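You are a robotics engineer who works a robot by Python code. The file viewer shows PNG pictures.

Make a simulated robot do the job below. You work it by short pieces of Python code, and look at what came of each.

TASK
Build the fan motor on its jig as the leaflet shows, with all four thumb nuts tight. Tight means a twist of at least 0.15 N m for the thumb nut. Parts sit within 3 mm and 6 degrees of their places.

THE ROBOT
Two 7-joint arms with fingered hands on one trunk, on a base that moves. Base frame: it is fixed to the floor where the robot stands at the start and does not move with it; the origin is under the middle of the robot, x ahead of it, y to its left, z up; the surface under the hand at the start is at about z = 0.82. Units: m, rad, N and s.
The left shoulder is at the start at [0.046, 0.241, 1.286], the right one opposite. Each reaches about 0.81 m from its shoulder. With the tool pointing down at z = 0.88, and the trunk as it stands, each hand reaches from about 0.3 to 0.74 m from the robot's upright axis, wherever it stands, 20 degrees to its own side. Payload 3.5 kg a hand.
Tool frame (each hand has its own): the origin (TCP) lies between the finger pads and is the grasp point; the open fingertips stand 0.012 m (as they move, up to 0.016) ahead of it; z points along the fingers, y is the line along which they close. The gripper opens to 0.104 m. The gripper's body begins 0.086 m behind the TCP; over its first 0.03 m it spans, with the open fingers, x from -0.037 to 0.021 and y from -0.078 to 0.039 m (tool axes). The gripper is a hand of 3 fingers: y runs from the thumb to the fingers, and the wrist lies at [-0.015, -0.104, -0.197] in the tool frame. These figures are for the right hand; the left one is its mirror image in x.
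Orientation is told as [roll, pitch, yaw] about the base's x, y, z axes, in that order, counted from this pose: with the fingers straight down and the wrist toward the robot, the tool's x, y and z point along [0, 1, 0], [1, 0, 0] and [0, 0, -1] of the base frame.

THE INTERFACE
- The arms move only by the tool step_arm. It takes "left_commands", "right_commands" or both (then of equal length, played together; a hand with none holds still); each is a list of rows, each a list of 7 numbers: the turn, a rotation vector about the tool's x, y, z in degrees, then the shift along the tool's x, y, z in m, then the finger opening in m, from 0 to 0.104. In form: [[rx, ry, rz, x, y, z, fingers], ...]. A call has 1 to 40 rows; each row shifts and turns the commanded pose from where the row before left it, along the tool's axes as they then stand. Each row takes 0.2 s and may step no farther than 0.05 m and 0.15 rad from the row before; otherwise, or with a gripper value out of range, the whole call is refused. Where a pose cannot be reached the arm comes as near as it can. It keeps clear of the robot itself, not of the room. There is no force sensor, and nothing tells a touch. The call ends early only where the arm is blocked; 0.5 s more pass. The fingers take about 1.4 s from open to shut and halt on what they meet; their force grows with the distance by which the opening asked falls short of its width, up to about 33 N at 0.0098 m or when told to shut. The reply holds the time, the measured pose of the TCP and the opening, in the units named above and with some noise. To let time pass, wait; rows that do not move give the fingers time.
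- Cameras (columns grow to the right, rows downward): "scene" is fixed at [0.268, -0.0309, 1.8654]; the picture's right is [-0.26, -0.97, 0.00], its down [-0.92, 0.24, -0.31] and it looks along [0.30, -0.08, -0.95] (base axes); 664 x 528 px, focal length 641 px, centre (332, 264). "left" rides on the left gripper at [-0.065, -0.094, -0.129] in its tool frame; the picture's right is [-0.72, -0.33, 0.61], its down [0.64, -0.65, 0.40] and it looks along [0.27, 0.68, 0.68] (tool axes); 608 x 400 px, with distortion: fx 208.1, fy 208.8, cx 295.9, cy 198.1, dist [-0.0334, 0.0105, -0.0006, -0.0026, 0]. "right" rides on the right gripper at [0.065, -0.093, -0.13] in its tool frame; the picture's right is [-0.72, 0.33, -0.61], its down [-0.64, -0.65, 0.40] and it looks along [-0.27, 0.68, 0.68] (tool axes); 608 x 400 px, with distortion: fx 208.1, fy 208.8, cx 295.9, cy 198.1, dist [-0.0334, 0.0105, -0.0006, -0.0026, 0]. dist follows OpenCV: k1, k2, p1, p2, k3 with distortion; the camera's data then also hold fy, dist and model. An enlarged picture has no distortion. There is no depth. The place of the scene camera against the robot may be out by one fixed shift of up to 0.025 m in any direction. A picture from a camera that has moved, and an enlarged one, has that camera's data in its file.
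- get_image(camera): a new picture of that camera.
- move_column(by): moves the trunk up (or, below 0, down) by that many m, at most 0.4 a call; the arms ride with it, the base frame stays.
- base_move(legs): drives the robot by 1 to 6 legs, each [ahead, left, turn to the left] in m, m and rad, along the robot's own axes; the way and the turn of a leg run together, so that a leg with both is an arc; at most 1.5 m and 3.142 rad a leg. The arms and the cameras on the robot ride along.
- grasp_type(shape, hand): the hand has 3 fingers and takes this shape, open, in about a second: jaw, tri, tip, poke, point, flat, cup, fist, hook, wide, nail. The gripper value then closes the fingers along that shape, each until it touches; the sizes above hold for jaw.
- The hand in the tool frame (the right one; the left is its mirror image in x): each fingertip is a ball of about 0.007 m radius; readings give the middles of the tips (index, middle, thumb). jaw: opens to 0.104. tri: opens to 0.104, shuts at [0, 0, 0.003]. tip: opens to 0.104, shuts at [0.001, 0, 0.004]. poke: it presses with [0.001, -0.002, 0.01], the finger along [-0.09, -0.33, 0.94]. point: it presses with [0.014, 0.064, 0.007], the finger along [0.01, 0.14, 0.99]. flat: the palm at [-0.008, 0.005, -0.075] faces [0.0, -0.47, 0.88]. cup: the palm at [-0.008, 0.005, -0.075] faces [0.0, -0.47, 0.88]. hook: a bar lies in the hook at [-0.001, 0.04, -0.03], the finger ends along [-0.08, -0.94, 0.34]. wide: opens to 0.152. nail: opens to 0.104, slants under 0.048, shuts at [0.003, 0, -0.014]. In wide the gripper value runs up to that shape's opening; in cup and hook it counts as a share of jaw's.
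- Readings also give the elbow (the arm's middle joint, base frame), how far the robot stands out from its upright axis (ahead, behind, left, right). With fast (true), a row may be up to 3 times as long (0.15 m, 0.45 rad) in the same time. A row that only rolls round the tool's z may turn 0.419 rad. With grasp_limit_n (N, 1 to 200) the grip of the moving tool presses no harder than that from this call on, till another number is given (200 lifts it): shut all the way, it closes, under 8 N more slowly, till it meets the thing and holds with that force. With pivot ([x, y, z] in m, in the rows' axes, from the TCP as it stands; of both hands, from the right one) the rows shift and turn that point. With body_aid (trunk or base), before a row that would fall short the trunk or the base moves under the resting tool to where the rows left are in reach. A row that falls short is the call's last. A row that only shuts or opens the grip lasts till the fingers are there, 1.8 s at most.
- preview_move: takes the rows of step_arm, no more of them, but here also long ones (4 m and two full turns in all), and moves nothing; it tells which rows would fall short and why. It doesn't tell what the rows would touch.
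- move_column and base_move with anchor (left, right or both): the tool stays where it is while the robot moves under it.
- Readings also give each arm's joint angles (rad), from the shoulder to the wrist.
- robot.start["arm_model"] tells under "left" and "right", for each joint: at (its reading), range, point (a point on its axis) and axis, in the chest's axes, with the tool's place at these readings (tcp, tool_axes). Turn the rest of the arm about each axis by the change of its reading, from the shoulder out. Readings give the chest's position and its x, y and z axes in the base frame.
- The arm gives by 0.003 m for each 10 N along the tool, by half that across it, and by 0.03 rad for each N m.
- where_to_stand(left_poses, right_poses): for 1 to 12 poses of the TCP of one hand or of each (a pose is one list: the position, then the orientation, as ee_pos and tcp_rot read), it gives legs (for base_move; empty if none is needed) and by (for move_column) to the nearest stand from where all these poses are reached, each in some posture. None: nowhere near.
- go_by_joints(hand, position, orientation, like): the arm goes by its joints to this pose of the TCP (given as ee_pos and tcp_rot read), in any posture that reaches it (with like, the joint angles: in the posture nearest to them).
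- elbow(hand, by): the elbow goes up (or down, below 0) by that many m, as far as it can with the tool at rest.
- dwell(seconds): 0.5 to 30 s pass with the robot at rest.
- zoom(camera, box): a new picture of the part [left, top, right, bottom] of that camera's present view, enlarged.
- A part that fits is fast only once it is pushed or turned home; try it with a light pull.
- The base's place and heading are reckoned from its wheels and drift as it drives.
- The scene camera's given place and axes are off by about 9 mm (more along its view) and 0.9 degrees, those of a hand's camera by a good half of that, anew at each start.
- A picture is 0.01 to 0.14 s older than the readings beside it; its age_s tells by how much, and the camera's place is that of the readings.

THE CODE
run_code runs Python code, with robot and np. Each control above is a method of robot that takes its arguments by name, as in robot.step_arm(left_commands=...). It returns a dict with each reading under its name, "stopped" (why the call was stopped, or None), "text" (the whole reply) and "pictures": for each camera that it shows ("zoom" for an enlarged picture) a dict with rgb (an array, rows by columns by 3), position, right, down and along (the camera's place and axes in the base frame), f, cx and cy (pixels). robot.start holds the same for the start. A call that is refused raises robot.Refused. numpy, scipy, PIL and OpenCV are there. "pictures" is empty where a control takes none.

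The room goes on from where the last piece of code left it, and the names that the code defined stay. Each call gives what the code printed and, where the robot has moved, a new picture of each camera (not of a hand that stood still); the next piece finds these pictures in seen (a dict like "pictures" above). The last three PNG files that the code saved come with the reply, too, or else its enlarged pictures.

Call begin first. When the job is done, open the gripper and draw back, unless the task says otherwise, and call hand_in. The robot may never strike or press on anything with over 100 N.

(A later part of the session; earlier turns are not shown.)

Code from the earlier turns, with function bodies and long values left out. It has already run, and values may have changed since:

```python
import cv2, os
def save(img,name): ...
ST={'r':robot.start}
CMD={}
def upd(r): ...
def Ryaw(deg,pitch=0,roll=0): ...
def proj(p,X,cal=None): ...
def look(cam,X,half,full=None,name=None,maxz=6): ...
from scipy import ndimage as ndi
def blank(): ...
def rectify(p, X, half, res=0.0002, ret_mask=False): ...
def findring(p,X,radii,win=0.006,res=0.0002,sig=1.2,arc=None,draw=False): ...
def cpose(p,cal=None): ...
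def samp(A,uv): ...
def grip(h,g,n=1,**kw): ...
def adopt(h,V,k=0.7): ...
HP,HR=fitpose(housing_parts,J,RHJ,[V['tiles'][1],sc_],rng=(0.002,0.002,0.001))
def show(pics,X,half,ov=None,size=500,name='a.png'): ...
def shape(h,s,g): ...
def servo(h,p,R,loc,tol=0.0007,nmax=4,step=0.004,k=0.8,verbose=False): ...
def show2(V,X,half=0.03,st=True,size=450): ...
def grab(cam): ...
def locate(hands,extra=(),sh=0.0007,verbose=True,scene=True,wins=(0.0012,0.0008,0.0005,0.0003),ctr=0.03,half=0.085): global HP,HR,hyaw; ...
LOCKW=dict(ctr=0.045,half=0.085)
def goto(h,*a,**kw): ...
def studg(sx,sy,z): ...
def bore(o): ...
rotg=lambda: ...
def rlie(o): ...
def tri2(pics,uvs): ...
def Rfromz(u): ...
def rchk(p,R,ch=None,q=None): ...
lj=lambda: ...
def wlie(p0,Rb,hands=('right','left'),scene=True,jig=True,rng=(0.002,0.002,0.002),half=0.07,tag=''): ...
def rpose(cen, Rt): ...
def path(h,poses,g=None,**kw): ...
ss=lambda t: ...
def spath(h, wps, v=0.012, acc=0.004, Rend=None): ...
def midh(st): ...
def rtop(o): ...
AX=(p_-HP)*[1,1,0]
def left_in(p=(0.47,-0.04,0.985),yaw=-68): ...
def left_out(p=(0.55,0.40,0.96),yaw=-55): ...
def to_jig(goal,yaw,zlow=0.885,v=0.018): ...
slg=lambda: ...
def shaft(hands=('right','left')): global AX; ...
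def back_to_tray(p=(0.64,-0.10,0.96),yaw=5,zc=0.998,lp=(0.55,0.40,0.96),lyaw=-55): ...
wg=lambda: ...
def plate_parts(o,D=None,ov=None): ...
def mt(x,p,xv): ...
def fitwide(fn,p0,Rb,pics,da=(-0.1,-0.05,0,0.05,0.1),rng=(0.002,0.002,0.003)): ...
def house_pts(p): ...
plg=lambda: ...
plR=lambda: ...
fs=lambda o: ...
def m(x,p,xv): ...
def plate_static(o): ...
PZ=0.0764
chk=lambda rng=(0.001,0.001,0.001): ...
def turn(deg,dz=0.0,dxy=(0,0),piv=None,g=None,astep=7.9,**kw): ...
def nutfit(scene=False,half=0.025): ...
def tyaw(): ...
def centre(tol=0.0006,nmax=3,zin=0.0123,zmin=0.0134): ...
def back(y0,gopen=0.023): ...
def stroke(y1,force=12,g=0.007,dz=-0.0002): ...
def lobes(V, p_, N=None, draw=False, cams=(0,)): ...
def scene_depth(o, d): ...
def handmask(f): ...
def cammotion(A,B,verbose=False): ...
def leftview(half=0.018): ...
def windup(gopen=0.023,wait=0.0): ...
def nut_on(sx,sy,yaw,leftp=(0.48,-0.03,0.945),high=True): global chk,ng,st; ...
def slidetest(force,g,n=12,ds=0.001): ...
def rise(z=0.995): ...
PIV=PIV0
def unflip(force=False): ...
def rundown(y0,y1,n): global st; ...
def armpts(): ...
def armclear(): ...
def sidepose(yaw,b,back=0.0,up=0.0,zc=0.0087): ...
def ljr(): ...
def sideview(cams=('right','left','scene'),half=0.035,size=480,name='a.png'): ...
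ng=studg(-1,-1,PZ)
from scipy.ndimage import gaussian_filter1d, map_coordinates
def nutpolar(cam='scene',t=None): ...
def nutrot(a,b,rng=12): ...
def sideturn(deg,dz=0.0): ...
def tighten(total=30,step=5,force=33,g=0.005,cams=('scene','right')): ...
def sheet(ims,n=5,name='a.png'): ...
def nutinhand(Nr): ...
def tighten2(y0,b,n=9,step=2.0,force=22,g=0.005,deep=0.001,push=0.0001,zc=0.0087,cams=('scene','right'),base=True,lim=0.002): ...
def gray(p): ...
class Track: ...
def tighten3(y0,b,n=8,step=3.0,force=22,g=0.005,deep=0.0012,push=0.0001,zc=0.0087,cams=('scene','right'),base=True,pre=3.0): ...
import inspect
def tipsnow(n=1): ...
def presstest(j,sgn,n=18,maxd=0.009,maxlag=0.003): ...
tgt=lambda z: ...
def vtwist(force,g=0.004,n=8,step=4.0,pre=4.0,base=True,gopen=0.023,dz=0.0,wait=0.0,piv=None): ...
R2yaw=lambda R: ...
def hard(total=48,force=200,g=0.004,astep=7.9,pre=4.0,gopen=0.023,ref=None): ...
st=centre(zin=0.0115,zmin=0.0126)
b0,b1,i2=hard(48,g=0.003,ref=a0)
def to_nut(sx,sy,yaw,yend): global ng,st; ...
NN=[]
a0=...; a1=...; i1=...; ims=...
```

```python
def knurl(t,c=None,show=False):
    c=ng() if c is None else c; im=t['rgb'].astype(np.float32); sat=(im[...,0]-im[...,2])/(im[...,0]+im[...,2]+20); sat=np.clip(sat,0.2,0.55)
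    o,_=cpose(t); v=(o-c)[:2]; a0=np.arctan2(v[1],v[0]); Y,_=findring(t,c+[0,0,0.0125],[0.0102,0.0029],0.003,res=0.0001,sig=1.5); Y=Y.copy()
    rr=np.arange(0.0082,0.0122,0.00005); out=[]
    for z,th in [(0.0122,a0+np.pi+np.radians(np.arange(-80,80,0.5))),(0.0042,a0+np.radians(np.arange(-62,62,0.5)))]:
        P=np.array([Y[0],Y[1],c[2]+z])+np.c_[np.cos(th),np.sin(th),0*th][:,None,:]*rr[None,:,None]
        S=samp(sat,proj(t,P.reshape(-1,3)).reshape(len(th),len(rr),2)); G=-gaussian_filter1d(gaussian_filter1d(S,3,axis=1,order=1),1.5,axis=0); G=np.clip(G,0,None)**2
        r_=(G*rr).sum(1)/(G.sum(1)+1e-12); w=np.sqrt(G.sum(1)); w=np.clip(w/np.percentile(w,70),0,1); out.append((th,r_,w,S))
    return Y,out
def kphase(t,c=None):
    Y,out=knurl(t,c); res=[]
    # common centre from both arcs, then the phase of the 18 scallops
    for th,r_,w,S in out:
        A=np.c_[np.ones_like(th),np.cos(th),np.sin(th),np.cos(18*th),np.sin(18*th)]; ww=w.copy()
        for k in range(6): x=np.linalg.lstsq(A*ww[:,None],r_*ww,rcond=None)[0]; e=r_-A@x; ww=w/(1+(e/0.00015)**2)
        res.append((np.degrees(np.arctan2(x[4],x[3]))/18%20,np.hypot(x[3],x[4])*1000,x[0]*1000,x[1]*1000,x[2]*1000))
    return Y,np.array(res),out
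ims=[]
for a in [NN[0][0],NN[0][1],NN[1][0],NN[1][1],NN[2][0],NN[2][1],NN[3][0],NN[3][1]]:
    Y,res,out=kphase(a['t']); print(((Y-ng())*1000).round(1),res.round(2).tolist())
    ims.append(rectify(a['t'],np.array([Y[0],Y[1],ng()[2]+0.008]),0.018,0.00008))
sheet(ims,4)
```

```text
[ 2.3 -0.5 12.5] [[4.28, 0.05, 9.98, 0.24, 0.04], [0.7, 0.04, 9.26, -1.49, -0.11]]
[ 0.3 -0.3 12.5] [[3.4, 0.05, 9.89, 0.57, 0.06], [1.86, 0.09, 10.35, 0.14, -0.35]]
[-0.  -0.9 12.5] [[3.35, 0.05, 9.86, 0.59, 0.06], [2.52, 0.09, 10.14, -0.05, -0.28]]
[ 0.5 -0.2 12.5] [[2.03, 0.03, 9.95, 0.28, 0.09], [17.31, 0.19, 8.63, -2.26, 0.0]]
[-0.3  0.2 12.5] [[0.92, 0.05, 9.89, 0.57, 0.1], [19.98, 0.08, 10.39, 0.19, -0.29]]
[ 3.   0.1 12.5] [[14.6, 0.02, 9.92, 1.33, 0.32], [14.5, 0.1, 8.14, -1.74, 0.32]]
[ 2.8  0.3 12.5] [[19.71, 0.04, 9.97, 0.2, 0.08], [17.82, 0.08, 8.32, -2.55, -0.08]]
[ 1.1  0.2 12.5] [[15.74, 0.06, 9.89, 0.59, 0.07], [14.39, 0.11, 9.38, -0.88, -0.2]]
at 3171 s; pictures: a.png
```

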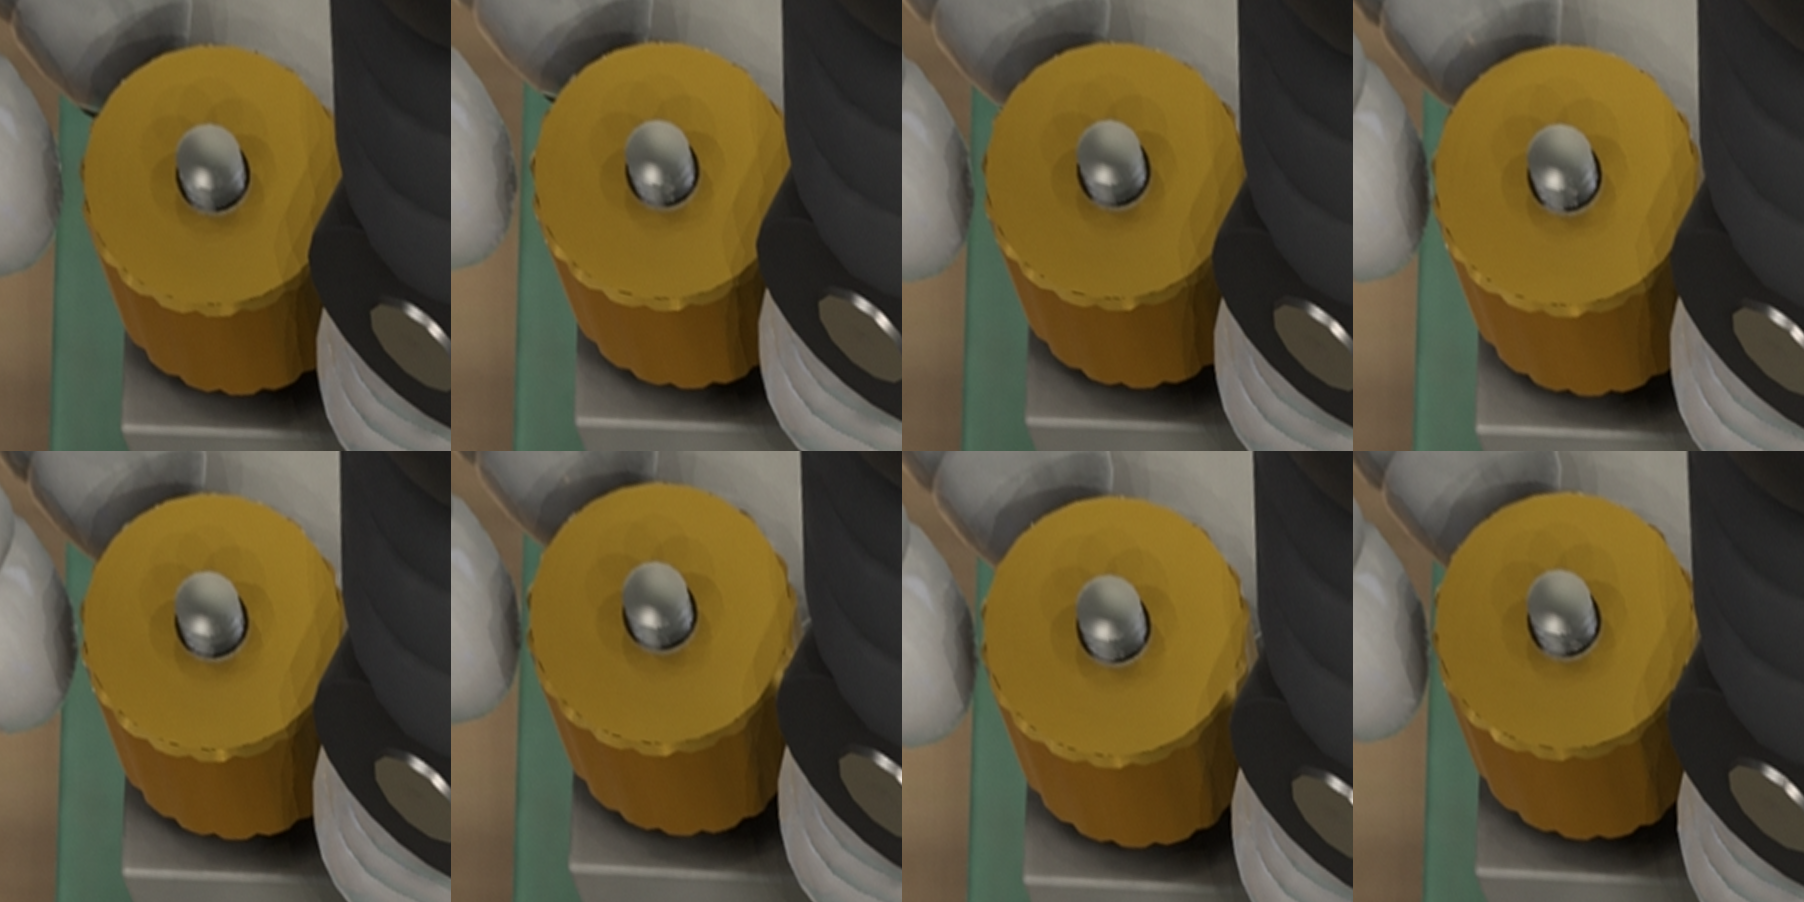

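```python
def hz(box=(272,216,322,266)):
    return robot.zoom(camera='right',box=list(box))['pictures']['zoom']['rgb']
def stepstroke(n=7,step=4.0,force=200,g=0.004,pre=4.0,size=440):
    c0=[CMD['right'][0].copy(),CMD['right'][1].copy()]
    turn(-pre,piv=PIV); grip('right',g,3,grasp_limit_n=force); ims=[hz()]
    for i in range(n):
        turn(-step,piv=PIV); ims.append(hz()); print((np.array(ST['r']['right_fingertips'])*1000).round(1).tolist())
    A=grab('right'); R=CMD['right'][1]; grip('right',0.023,2); upd(robot.dwell(seconds=1.0)); x=cammotion(A,grab('right')); print('spring',np.degrees(x[:3]).round(2),(x[3:]@R*1000).round(1))
    turn(R2yaw(c0[1])-tyaw(),piv=PIV); goto('right',*c0,verbose=False)
    return [np.clip(cv2.resize(i,(size,size),interpolation=cv2.INTER_CUBIC).astype(float)*1.5,0,255).astype(np.uint8) for i in ims]
st=centre(zin=0.0115,zmin=0.0128,nmax=3); adopt('right',st[0],1.0)
ims=stepstroke(); sheet(ims,4)
```

```text
h 0.12 xy [0.3 0. ] tilt [-0.2 -0. ] hand err [-0.1  0.   0.1] sc 2.23 H [0.4 0.1] 87.9 t 3173.1
[[9.1, 11.0, 2.9], [-10.3, 12.5, 2.7], [-1.1, -11.0, 3.3]]
[[9.1, 11.0, 2.9], [-9.9, 13.0, 4.1], [-2.5, -11.2, 1.8]]
[[9.1, 11.0, 2.9], [-9.9, 13.0, 4.1], [-2.5, -11.2, 1.8]]
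[[9.3, 10.5, 3.7], [-9.9, 13.0, 4.1], [-2.5, -11.0, 2.4]]
[[9.3, 10.5, 3.7], [-9.9, 13.0, 4.1], [-2.5, -12.1, 3.0]]
[[7.7, 11.6, 3.1], [-9.2, 13.4, 3.5], [-2.4, -12.3, 1.9]]
[[9.4, 10.8, 3.0], [-9.2, 13.4, 3.5], [-1.8, -12.1, 2.9]]
spring [-0.01 -0.07 -0.18] [ 0.3  0.5 -0.5]
at 3184 s; pictures: scene, a.png
```

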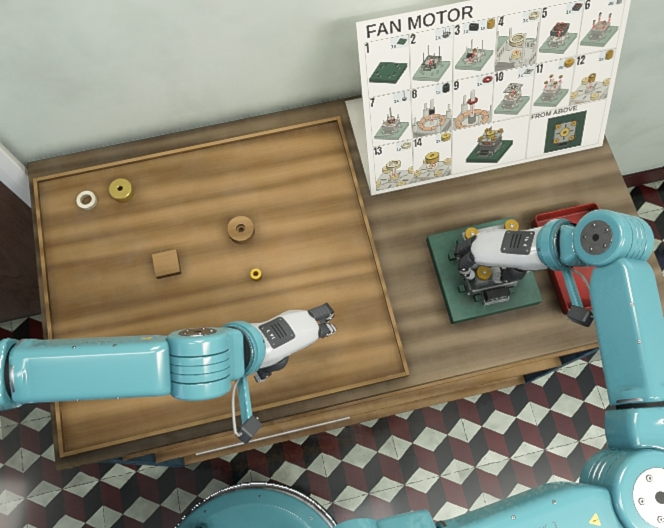

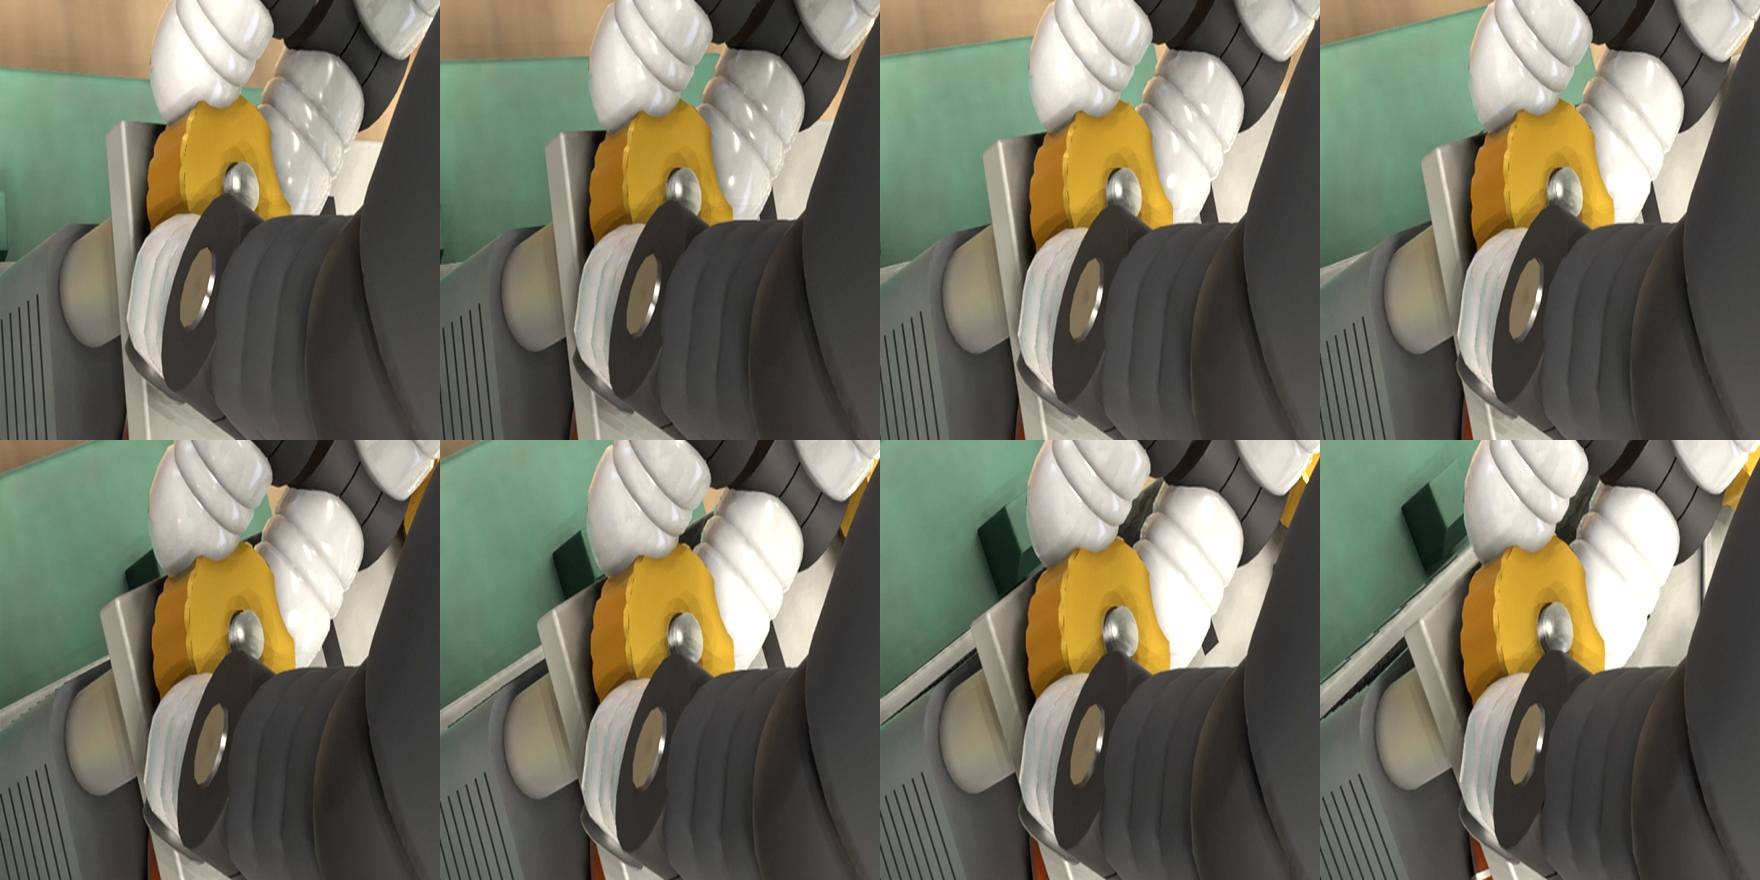

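```python
def edgetrace(ims):
    out=[]; 
    for im in ims:
        f=im.astype(np.float32); y=np.clip(f[...,0]-f[...,2]-25,0,60); y=gaussian_filter1d(y,1.0,axis=0); g=np.clip(gaussian_filter1d(y,1.5,axis=1,order=1),0,None)[:,135:178]**2
        x=(g*np.arange(135,178)).sum(1)/(g.sum(1)+1e-6); e=x-gaussian_filter1d(x,7); out.append(e)
    return np.array(out)
crops=[cv2.resize(i[100:260,135:265],None,fx=1.8,fy=4,interpolation=cv2.INTER_CUBIC) for i in ims]
E=edgetrace(ims); pl_=np.full((640,len(ims)*234,3),255,np.uint8)
for k,e in enumerate(E):
    pts=np.c_[k*234+117+np.clip(e[100:260],-2,2)*40,np.arange(160)*4].astype(np.int32); cv2.polylines(pl_,[pts],False,(0,0,0),2)
for y in range(0,640,80): cv2.line(pl_,(0,y),(pl_.shape[1],y),(255,0,0),1)
save(np.vstack([np.hstack(crops),pl_]),'a.png')
```

```text
at 3184 s; pictures: a.png
```

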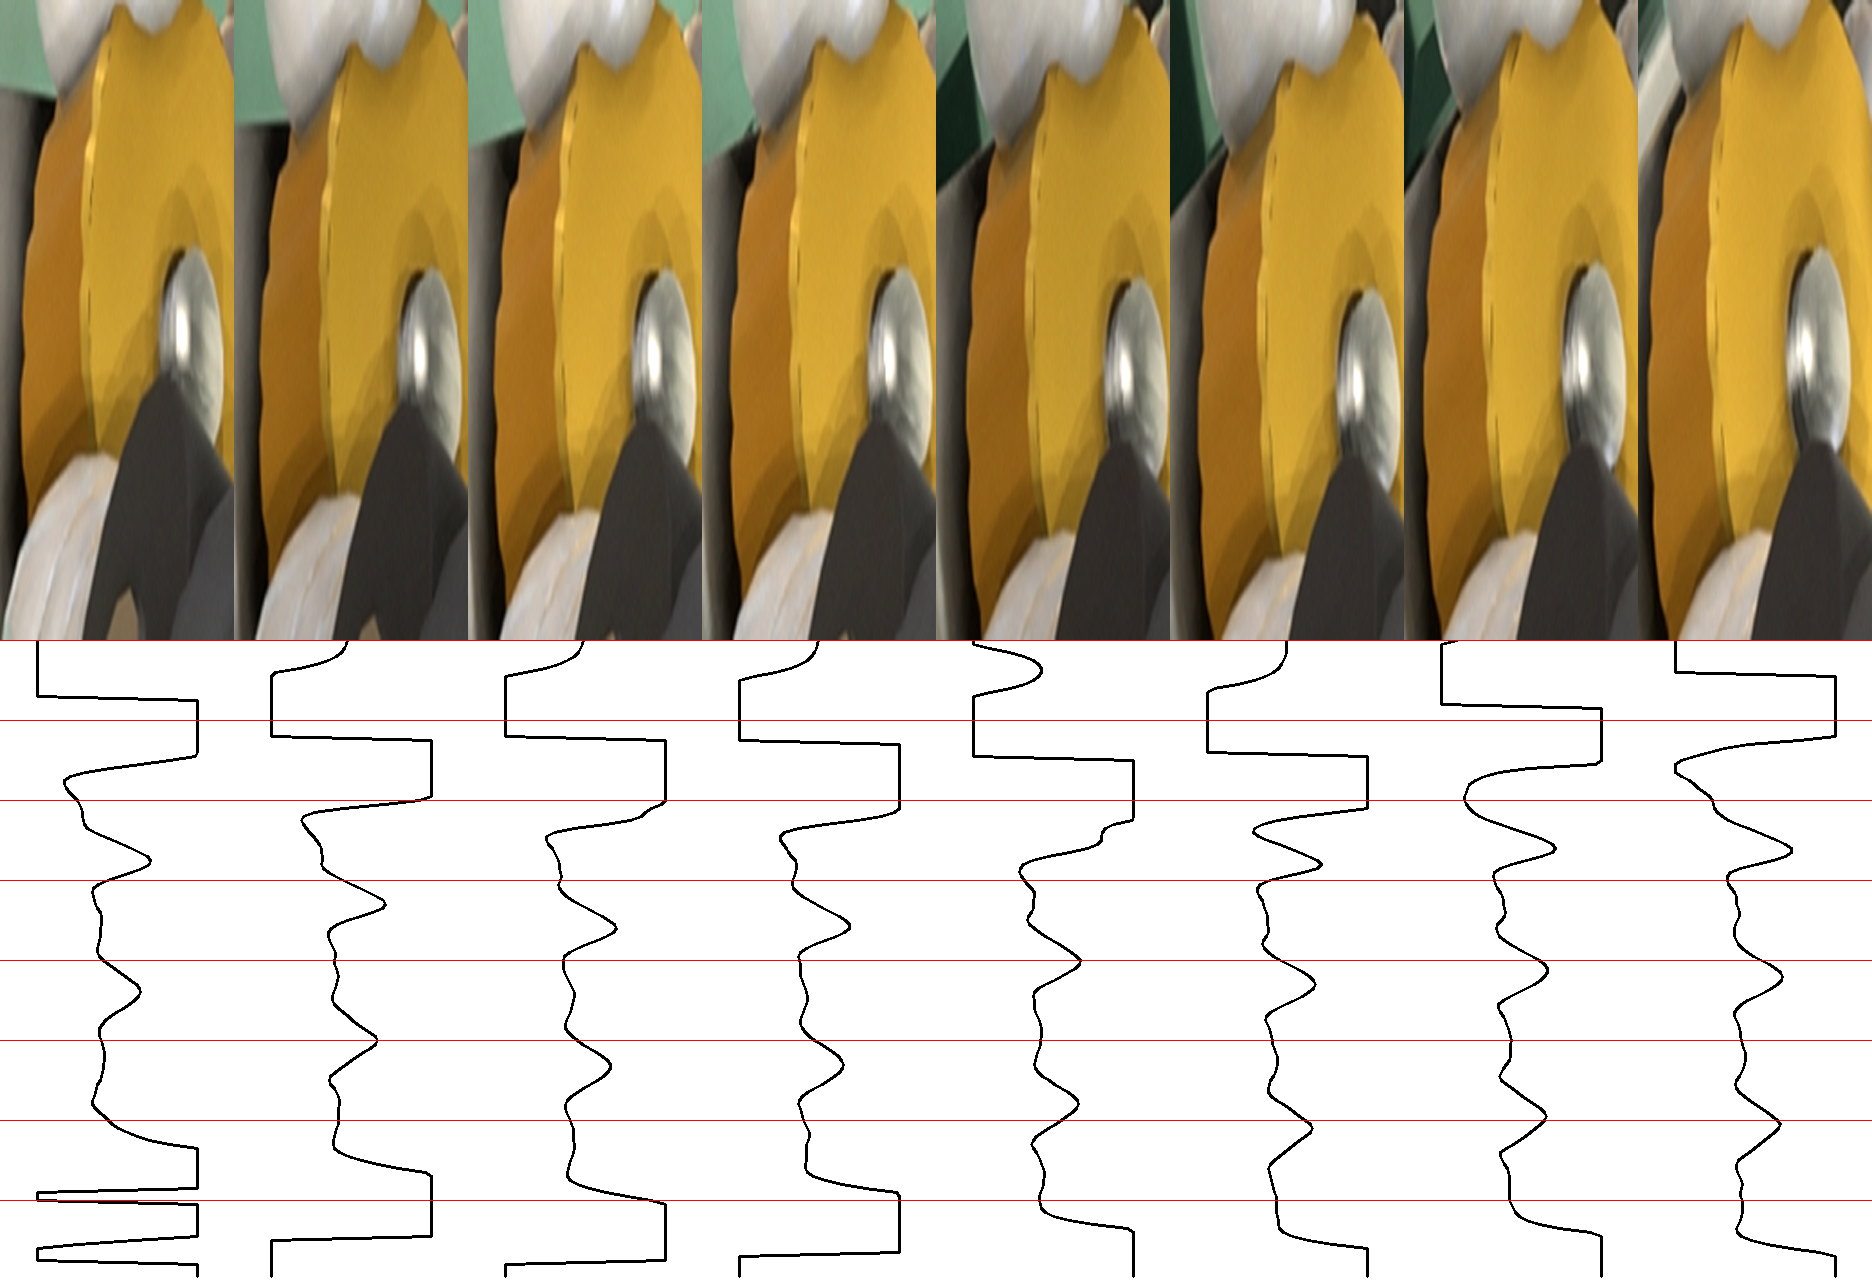

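```python
def nphase(t,c=None,dbg=False):
    c=ng() if c is None else c; im=t['rgb'].astype(np.float32); o,_=cpose(t)
    Y,_=findring(t,c+[0,0,0.0125],[0.0102,0.0029],0.004,res=0.0001,sig=1.5); Y=Y.copy()
    u=np.r_[(o-Y)[:2],0]; u/=np.linalg.norm(u); w=np.cross([0,0,1.],u)
    sat=(im[...,0]-im[...,2])/(im[...,0]+im[...,2]+20); rb=im[...,0]-im[...,2]
    g=np.arange(-0.0042,0.00421,0.00005); P=Y+np.arange(-0.003,0.0016,0.0001)[:,None,None]*u+g[None,:,None]*w
    S=samp(sat,proj(t,P.reshape(-1,3)).reshape(P.shape[:2]+(2,))); hi=np.percentile(S,90); B=np.clip((hi*0.7-S)/(hi*0.3),0,1); cw=(B*g).sum()/B.sum(); Y=Y+cw*w
    a0=np.arctan2(u[1],u[0]); th=a0+np.radians(np.arange(-55,40,0.5)); rr=np.arange(0.008,0.0128,0.00004)
    P=np.array([Y[0],Y[1],c[2]+0.0042])+np.c_[np.cos(th),np.sin(th),0*th][:,None,:]*rr[None,:,None]
    S=samp(rb,proj(t,P.reshape(-1,3)).reshape(len(th),len(rr),2)); top=np.median(S[:,:15],axis=1,keepdims=True); ok=top[:,0]>0.4*np.percentile(top,80)
    y=np.clip((S/np.maximum(top,5)-0.25)/0.5,0,1); y=np.minimum.accumulate(gaussian_filter1d(y,1,axis=1),axis=1); r_=rr[0]+y.sum(1)*0.00004
    e=np.clip(r_-ndi.median_filter(r_,31,mode='nearest'),-0.0005,0.0002); e=(e-gaussian_filter1d(e,20))*ndi.binary_erosion(ok,iterations=4)
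    ph=np.arange(0,20,0.1); sc=[-(e*(np.exp(-0.5*(((np.degrees(th)-p+10)%20-10)/1.8)**2)-0.225)).sum()*1000 for p in ph]; j=int(np.argmax(sc))
    if dbg: return ph[j],sc[j],np.clip(S*2,0,255).astype(np.uint8).T,cw
    return ph[j],sc[j]
rows_=[]
for a in [NN[0][0],NN[0][1],NN[1][0],NN[1][1],NN[2][0],NN[2][1],NN[3][0],NN[3][1]]:
    p_,s_,S_,cw=nphase(a['t'],dbg=True); print('%.1f sc %.2f cw %.2f'%(p_,s_,cw*1000)); rows_.append(cv2.cvtColor(cv2.resize(S_,None,fx=2.4,fy=1.5),cv2.COLOR_GRAY2RGB))
for i in range(3): print(nphase(look('right',ng()+[0,0,0.0125],0.02)))
sheet(rows_,4)
```

```text
11.2 sc 4.50 cw 0.09
10.8 sc 2.73 cw 0.13
11.1 sc 3.24 cw 0.13
9.7 sc 4.49 cw 0.06
8.9 sc 3.52 cw 0.10
7.5 sc 2.19 cw 0.04
7.3 sc 1.99 cw 0.02
2.5 sc 2.84 cw 0.13
(np.float64(14.3), np.float64(3.9003494458256833))
(np.float64(14.100000000000001), np.float64(3.6117004330941107))
(np.float64(14.100000000000001), np.float64(3.391465730061084))
at 3184 s; pictures: a.png
```

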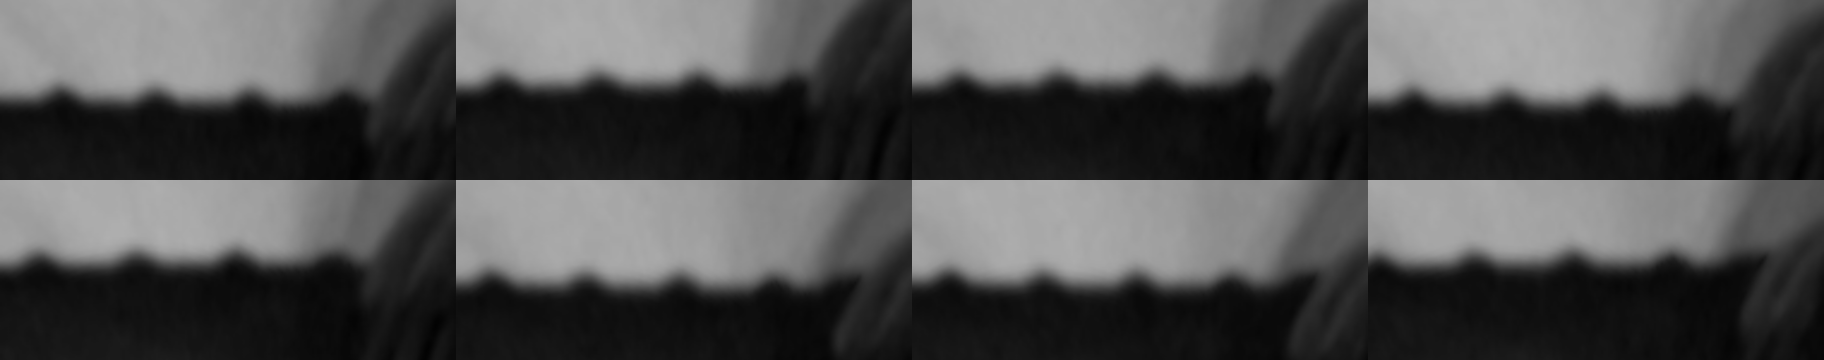

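```python
def nph(n=1): 
    v=[nphase(look('right',ng()+[0,0,0.0125],0.02)) for i in range(n)]; z=np.mean([np.exp(2j*np.pi*a/20) for a,_ in v]); return np.angle(z)*10/np.pi%20,np.mean([b for _,b in v])
def strokes(lst,force=200,g=0.004,astep=7.9,gopen=0.023,recentre=True,**kw):
    global st
    y0=tyaw(); p0,_=nph(); out=[]
    for total in lst:
        c0=[CMD['right'][0].copy(),CMD['right'][1].copy()]
        grip('right',g,3,grasp_limit_n=force); turn(-total,piv=PIV,astep=astep,**kw); A=grab('right'); T=np.array(ST['r']['right_fingertips']); R=CMD['right'][1]
        grip('right',gopen,2); upd(robot.dwell(seconds=1.0)); x=cammotion(A,grab('right'))
        turn(y0-tyaw(),piv=PIV); goto('right',*c0,verbose=False); p1,s=nph(); d=(p1-p0-2.5)%20-17.5; p0=p1
        print('stroke %d F%d: NUT %.1f (ph %.1f sc %.1f) spring'%(total,force,d,p1,s),np.degrees(x[:3]).round(2),(x[3:]@R*1000).round(1),(T*1000).round(1).tolist()); out.append(d)
        if recentre: st=centre(zin=0.0115,zmin=0.0128,nmax=2,tol=0.0008); adopt('right',st[0],1.0); p0,_=nph()
    return out
print('NR',nphase(b0['t'],studg(-1,-1,PZ)()),nphase(b1['t'],studg(-1,-1,PZ)()))
strokes([24,30,36,44]); blank()
```

```text
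NR (np.float64(8.700000000000001), np.float64(5.619691669448474)) (np.float64(8.5), np.float64(4.883017188995743))
stroke 24 F200: NUT 0.4 (ph 14.3 sc 3.2) spring [-0.04  0.02 -0.  ] [-0.5 -0.1  0.1] [[7.3, 7.8, 3.0], [-8.0, 10.6, 3.6], [-0.2, -10.4, 2.6]]
  h 0.14 xy [ 0.2 -0.1] tilt [-0.2  0.1] hand err [ 0.1  0.1 -0.6] sc 2.29 H [0.2 0.4] 87.8 t 3191.1
stroke 30 F200: NUT -3.9 (ph 10.3 sc 4.4) spring [-0.05  0.04 -0.01] [-1.  -0.3 -0. ] [[10.0, 10.4, 2.6], [-8.7, 14.1, 3.3], [-4.1, -13.4, 1.5]]
  h 0.05 xy [ 0.3 -0.2] tilt [-0.  0.] hand err [-0.6  0.3 -0.2] sc 2.23 H [0.3 0.2] 87.7 t 3198.3
stroke 36 F200: NUT -2.1 (ph 8.5 sc 4.9) spring [-0.06  0.14 -0.12] [ 0.2  0.2 -0.3] [[9.0, 11.7, 3.5], [-11.6, 10.6, 3.2], [-3.1, -13.0, 2.2]]
  h 0.08 xy [ 0.3 -0. ] tilt [-0.1  0.1] hand err [-0.5 -0.   0.1] sc 2.12 H [0.3 0.4] 87.8 t 3205.7
stroke 44 F200: NUT 1.5 (ph 8.9 sc 4.5) spring [0.21 0.02 0.02] [ 2.5  0.4 -1. ] [[10.7, 13.4, 4.2], [-8.2, 10.7, 3.1], [-2.6, -12.7, 2.0]]
  h 0.05 xy [ 0.2 -0.1] tilt [-0.2  0.1] hand err [-0.1  0.   0.3] sc 2.26 H [0.2 0.3] 87.6 t 3213.6
at 3214 s; pictures: scene, a.png
```

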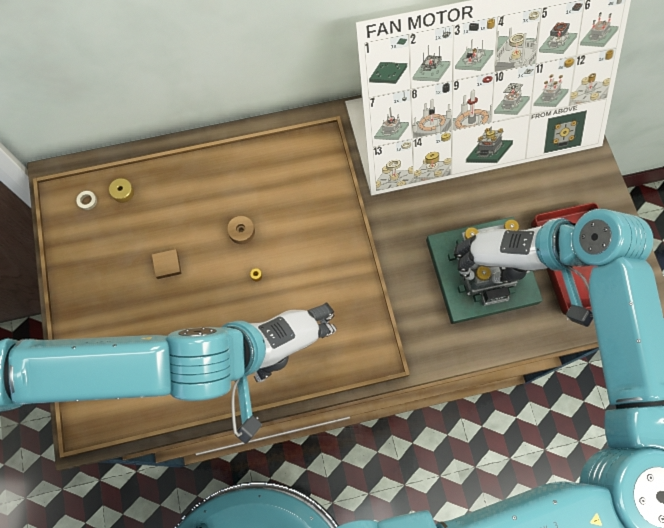

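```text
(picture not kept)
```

```python
rise(1.0); shape('right','tip',0.022)
R=Ryaw(0); SH=lambda z: HP+np.r_[AX[:2],0]+[0,0,z]
goto('right',SH(0.155),R,verbose=False)
lc=lambda: locate(['right'],verbose=False,sh=0.0003,**LOCKW)['right']
V=servo('right',SH(0.143),R,lc,tol=0.0007,step=0.005)
goto('right',SH(0.124),R,step=0.004,verbose=False); V=servo('right',SH(0.124),R,lc,tol=0.0007,step=0.005,nmax=2)
Vs=locate(['right','left'],[(SH(0.12),0.03)],verbose=False,sh=0.0003,**LOCKW); pt,Rt=Vs['right']['true']; T=np.array(ST['r']['right_fingertips'])[[0,2]]@Rt.T+pt
print((T-SH(0))*1000)
show([Vs[k]['tiles'][1] for k in ['right','left']],SH(0.12),0.03,lambda u:np.vstack([T,[SH(z) for z in np.arange(0.1,0.129,0.002)]]),size=500)
```

```text
tip 0.024 [[-0.0002, 0.018, 0.004], [-0.0089, -0.0042, -0.0465], [-0.0005, -0.0187, 0.0028]]
  servo err [-1.1  0.9  1.8] rot 0.54
  servo err [ 1.   0.2 -0.3] rot 0.48
  servo err [-0.3  0.1 -0.4] rot 0.18
  servo err [-0.5  0.1  0.3] rot 0.18
[[ 17.5241  -0.0824 120.2349]
 [-19.1749  -0.438  121.4501]]
at 3229 s; pictures: scene, right, a.png
```

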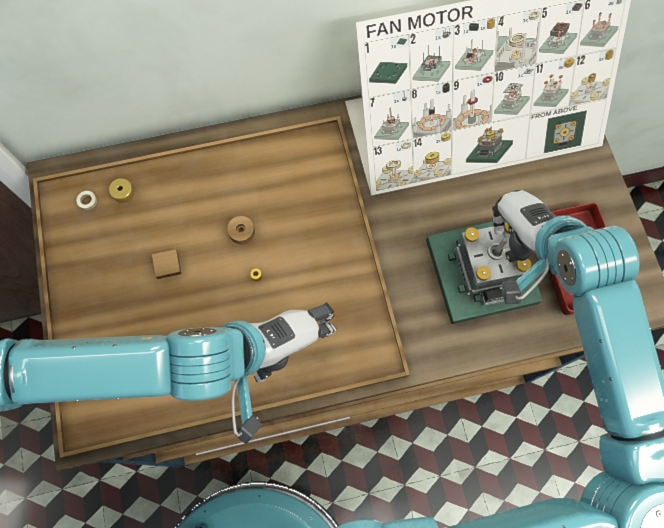

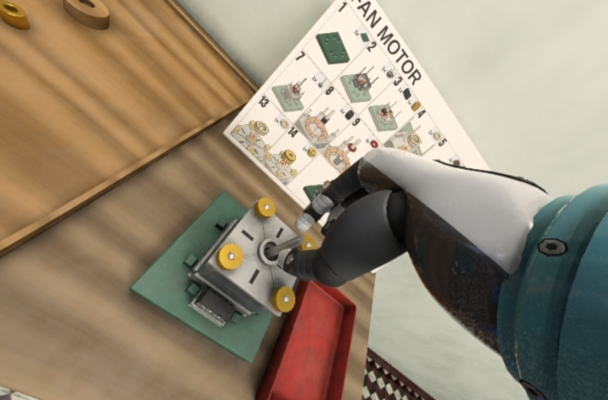

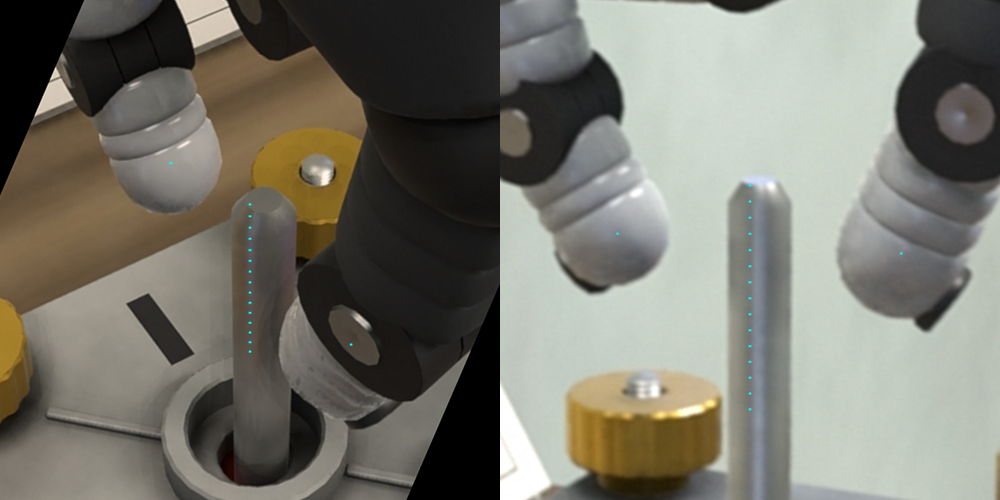

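```python
goto('right',CMD['right'][0]+[-0.0003,-0.0008,-0.001],verbose=False)
def shaftslide(force,n=12,ds=0.0015):
    c0=CMD['right'][0].copy(); A0=grab('right')
    grip('right',0.0,4,grasp_limit_n=force); upd(robot.dwell(seconds=0.5)); A=grab('right'); x=cammotion(A0,A); print('closed',(x[3:]*1000).round(1),(np.array(ST['r']['right_fingertips'])[[0,2]]*1000).round(1).tolist())
    for i in range(1,n+1):
        goto('right',c0-[0,0,ds*i],step=0.002,verbose=False); Bq=grab('right'); x=cammotion(A,Bq); T=np.array(ST['r']['right_fingertips'])[[0,2]]
        print('cmd %.1f true %.2f lag %.2f'%(ds*i*1000,-x[5]*1000,(ds*i+x[5])*1000),'xy',(x[3:5]*1000).round(1),'rot',np.degrees(x[:3]).round(2),(T*1000).round(1).tolist())
        if -x[5]>0.007 or ds*i+x[5]>0.009 or T[0,1]-T[1,1]<0.012: break
    for s in (1,3,6):
        upd(robot.dwell(seconds=s)); Bq=grab('right'); x=cammotion(A,Bq); print('  after %d s true %.2f lag %.2f'%(s,-x[5]*1000,(ds*i+x[5])*1000))
    im=rectify(look('right',SH(0.118),0.03),SH(0.118),0.03,0.00014)
    goto('right',c0-[0,0,-x[5]+0.001],step=0.003,verbose=False)
    grip('right',0.02,2); goto('right',c0,step=0.004,verbose=False); return im
im=shaftslide(8); save(im,'a.png')
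```

```text
closed [0.  0.1 0.2] [[1.4, 7.8, 3.8], [-0.1, -9.8, 2.7]]
cmd 1.5 true 0.63 lag 0.87 xy [0.1 0. ] rot [-0.02 -0.04  0.02] [[1.4, 7.8, 3.8], [-0.1, -9.8, 2.7]]
cmd 3.0 true 1.51 lag 1.49 xy [0.1 0.4] rot [-0.02 -0.04  0.02] [[1.4, 7.8, 3.8], [-0.1, -9.8, 2.7]]
cmd 4.5 true 2.93 lag 1.57 xy [0.7 1.7] rot [ 0.03 -0.01  0.07] [[0.9, 7.0, 3.4], [1.2, -9.9, 3.4]]
cmd 6.0 true 3.39 lag 2.61 xy [0.9 1.3] rot [ 0.04 -0.06  0.09] [[1.4, 5.6, 4.3], [1.2, -9.9, 3.4]]
cmd 7.5 true 3.97 lag 3.53 xy [0.8 1.4] rot [ 0.06 -0.09  0.09] [[1.4, 5.6, 4.3], [0.8, -7.7, 3.7]]
cmd 9.0 true 7.75 lag 1.25 xy [0.4 2.5] rot [ 0.11 -0.04  0.11] [[1.3, 3.5, 2.9], [1.5, -4.3, 2.4]]
  after 1 s true 7.79 lag 1.21
  after 3 s true 7.77 lag 1.23
  after 6 s true 7.78 lag 1.22
at 3248 s; pictures: scene, a.png
```

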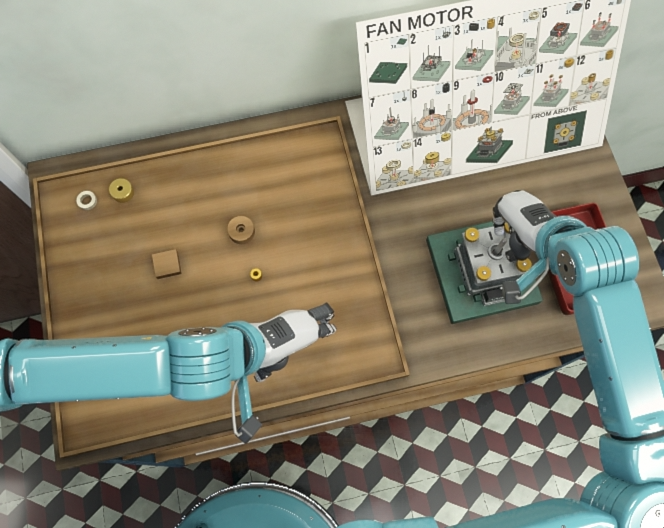

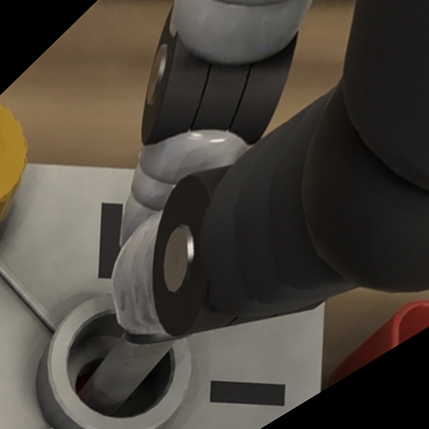

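```python
rise(1.0); shape('right','tri',0.018)
V=servo('right',SH(0.143)+[-0.0003,-0.0008,0],R,lc,tol=0.0007,step=0.005)
goto('right',SH(0.122)+[-0.0003,-0.0008,0],R,step=0.004,verbose=False)
im=shaftslide(8,n=10); save(im,'a.png')
```

```text
tri 0.0174 [[0.0092, 0.0151, 0.0045], [-0.0091, 0.0158, 0.0045], [-0.0001, -0.017, 0.0028]]
  servo err [-0.2  1.3 -0.7] rot 0.08
  servo err [ 0.3 -0.1  0.4] rot 0.10
closed [-1.6  0.1 -0.7] [[8.7, 3.2, 3.0], [-1.3, -6.2, 2.5]]
cmd 1.5 true 0.64 lag 0.86 xy [-0.1  0.6] rot [-0.01 -0.04  0.01] [[8.4, 3.5, 3.2], [-0.1, -6.6, 2.8]]
  after 1 s true 0.71 lag 0.79
  after 3 s true 0.71 lag 0.79
  after 6 s true 0.70 lag 0.80
at 3273 s; pictures: scene, a.png
```

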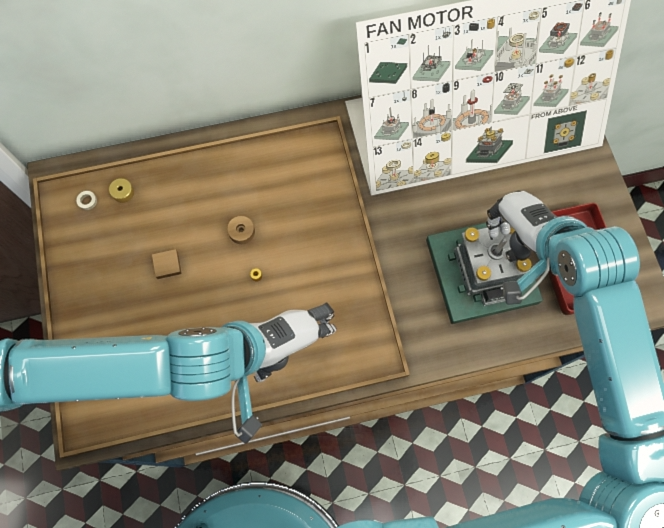

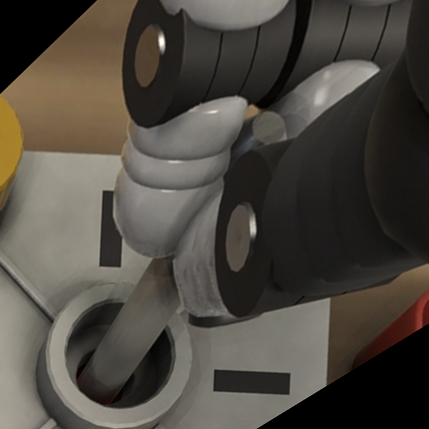

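```python
exec(inspect.getsource(shaftslide).replace("T[0,1]-T[1,1]<0.012","T[0,1]-T[1,1]<0.006").replace("x[5]>0.009","x[5]>0.006"))
im=shaftslide(10,n=10); save(im,'a.png')
```

```text
closed [-1.3 -0.  -0.7] [[8.3, 0.4, 3.5], [0.2, -5.5, 2.0]]
cmd 1.5 true -0.00 lag 1.50 xy [-0.  0.] rot [ 0. -0. -0.] [[8.3, 0.4, 3.5], [0.2, -5.5, 2.0]]
  after 1 s true 0.01 lag 1.49
  after 3 s true 0.01 lag 1.49
  after 6 s true 0.01 lag 1.49
at 3288 s; pictures: scene, a.png
```

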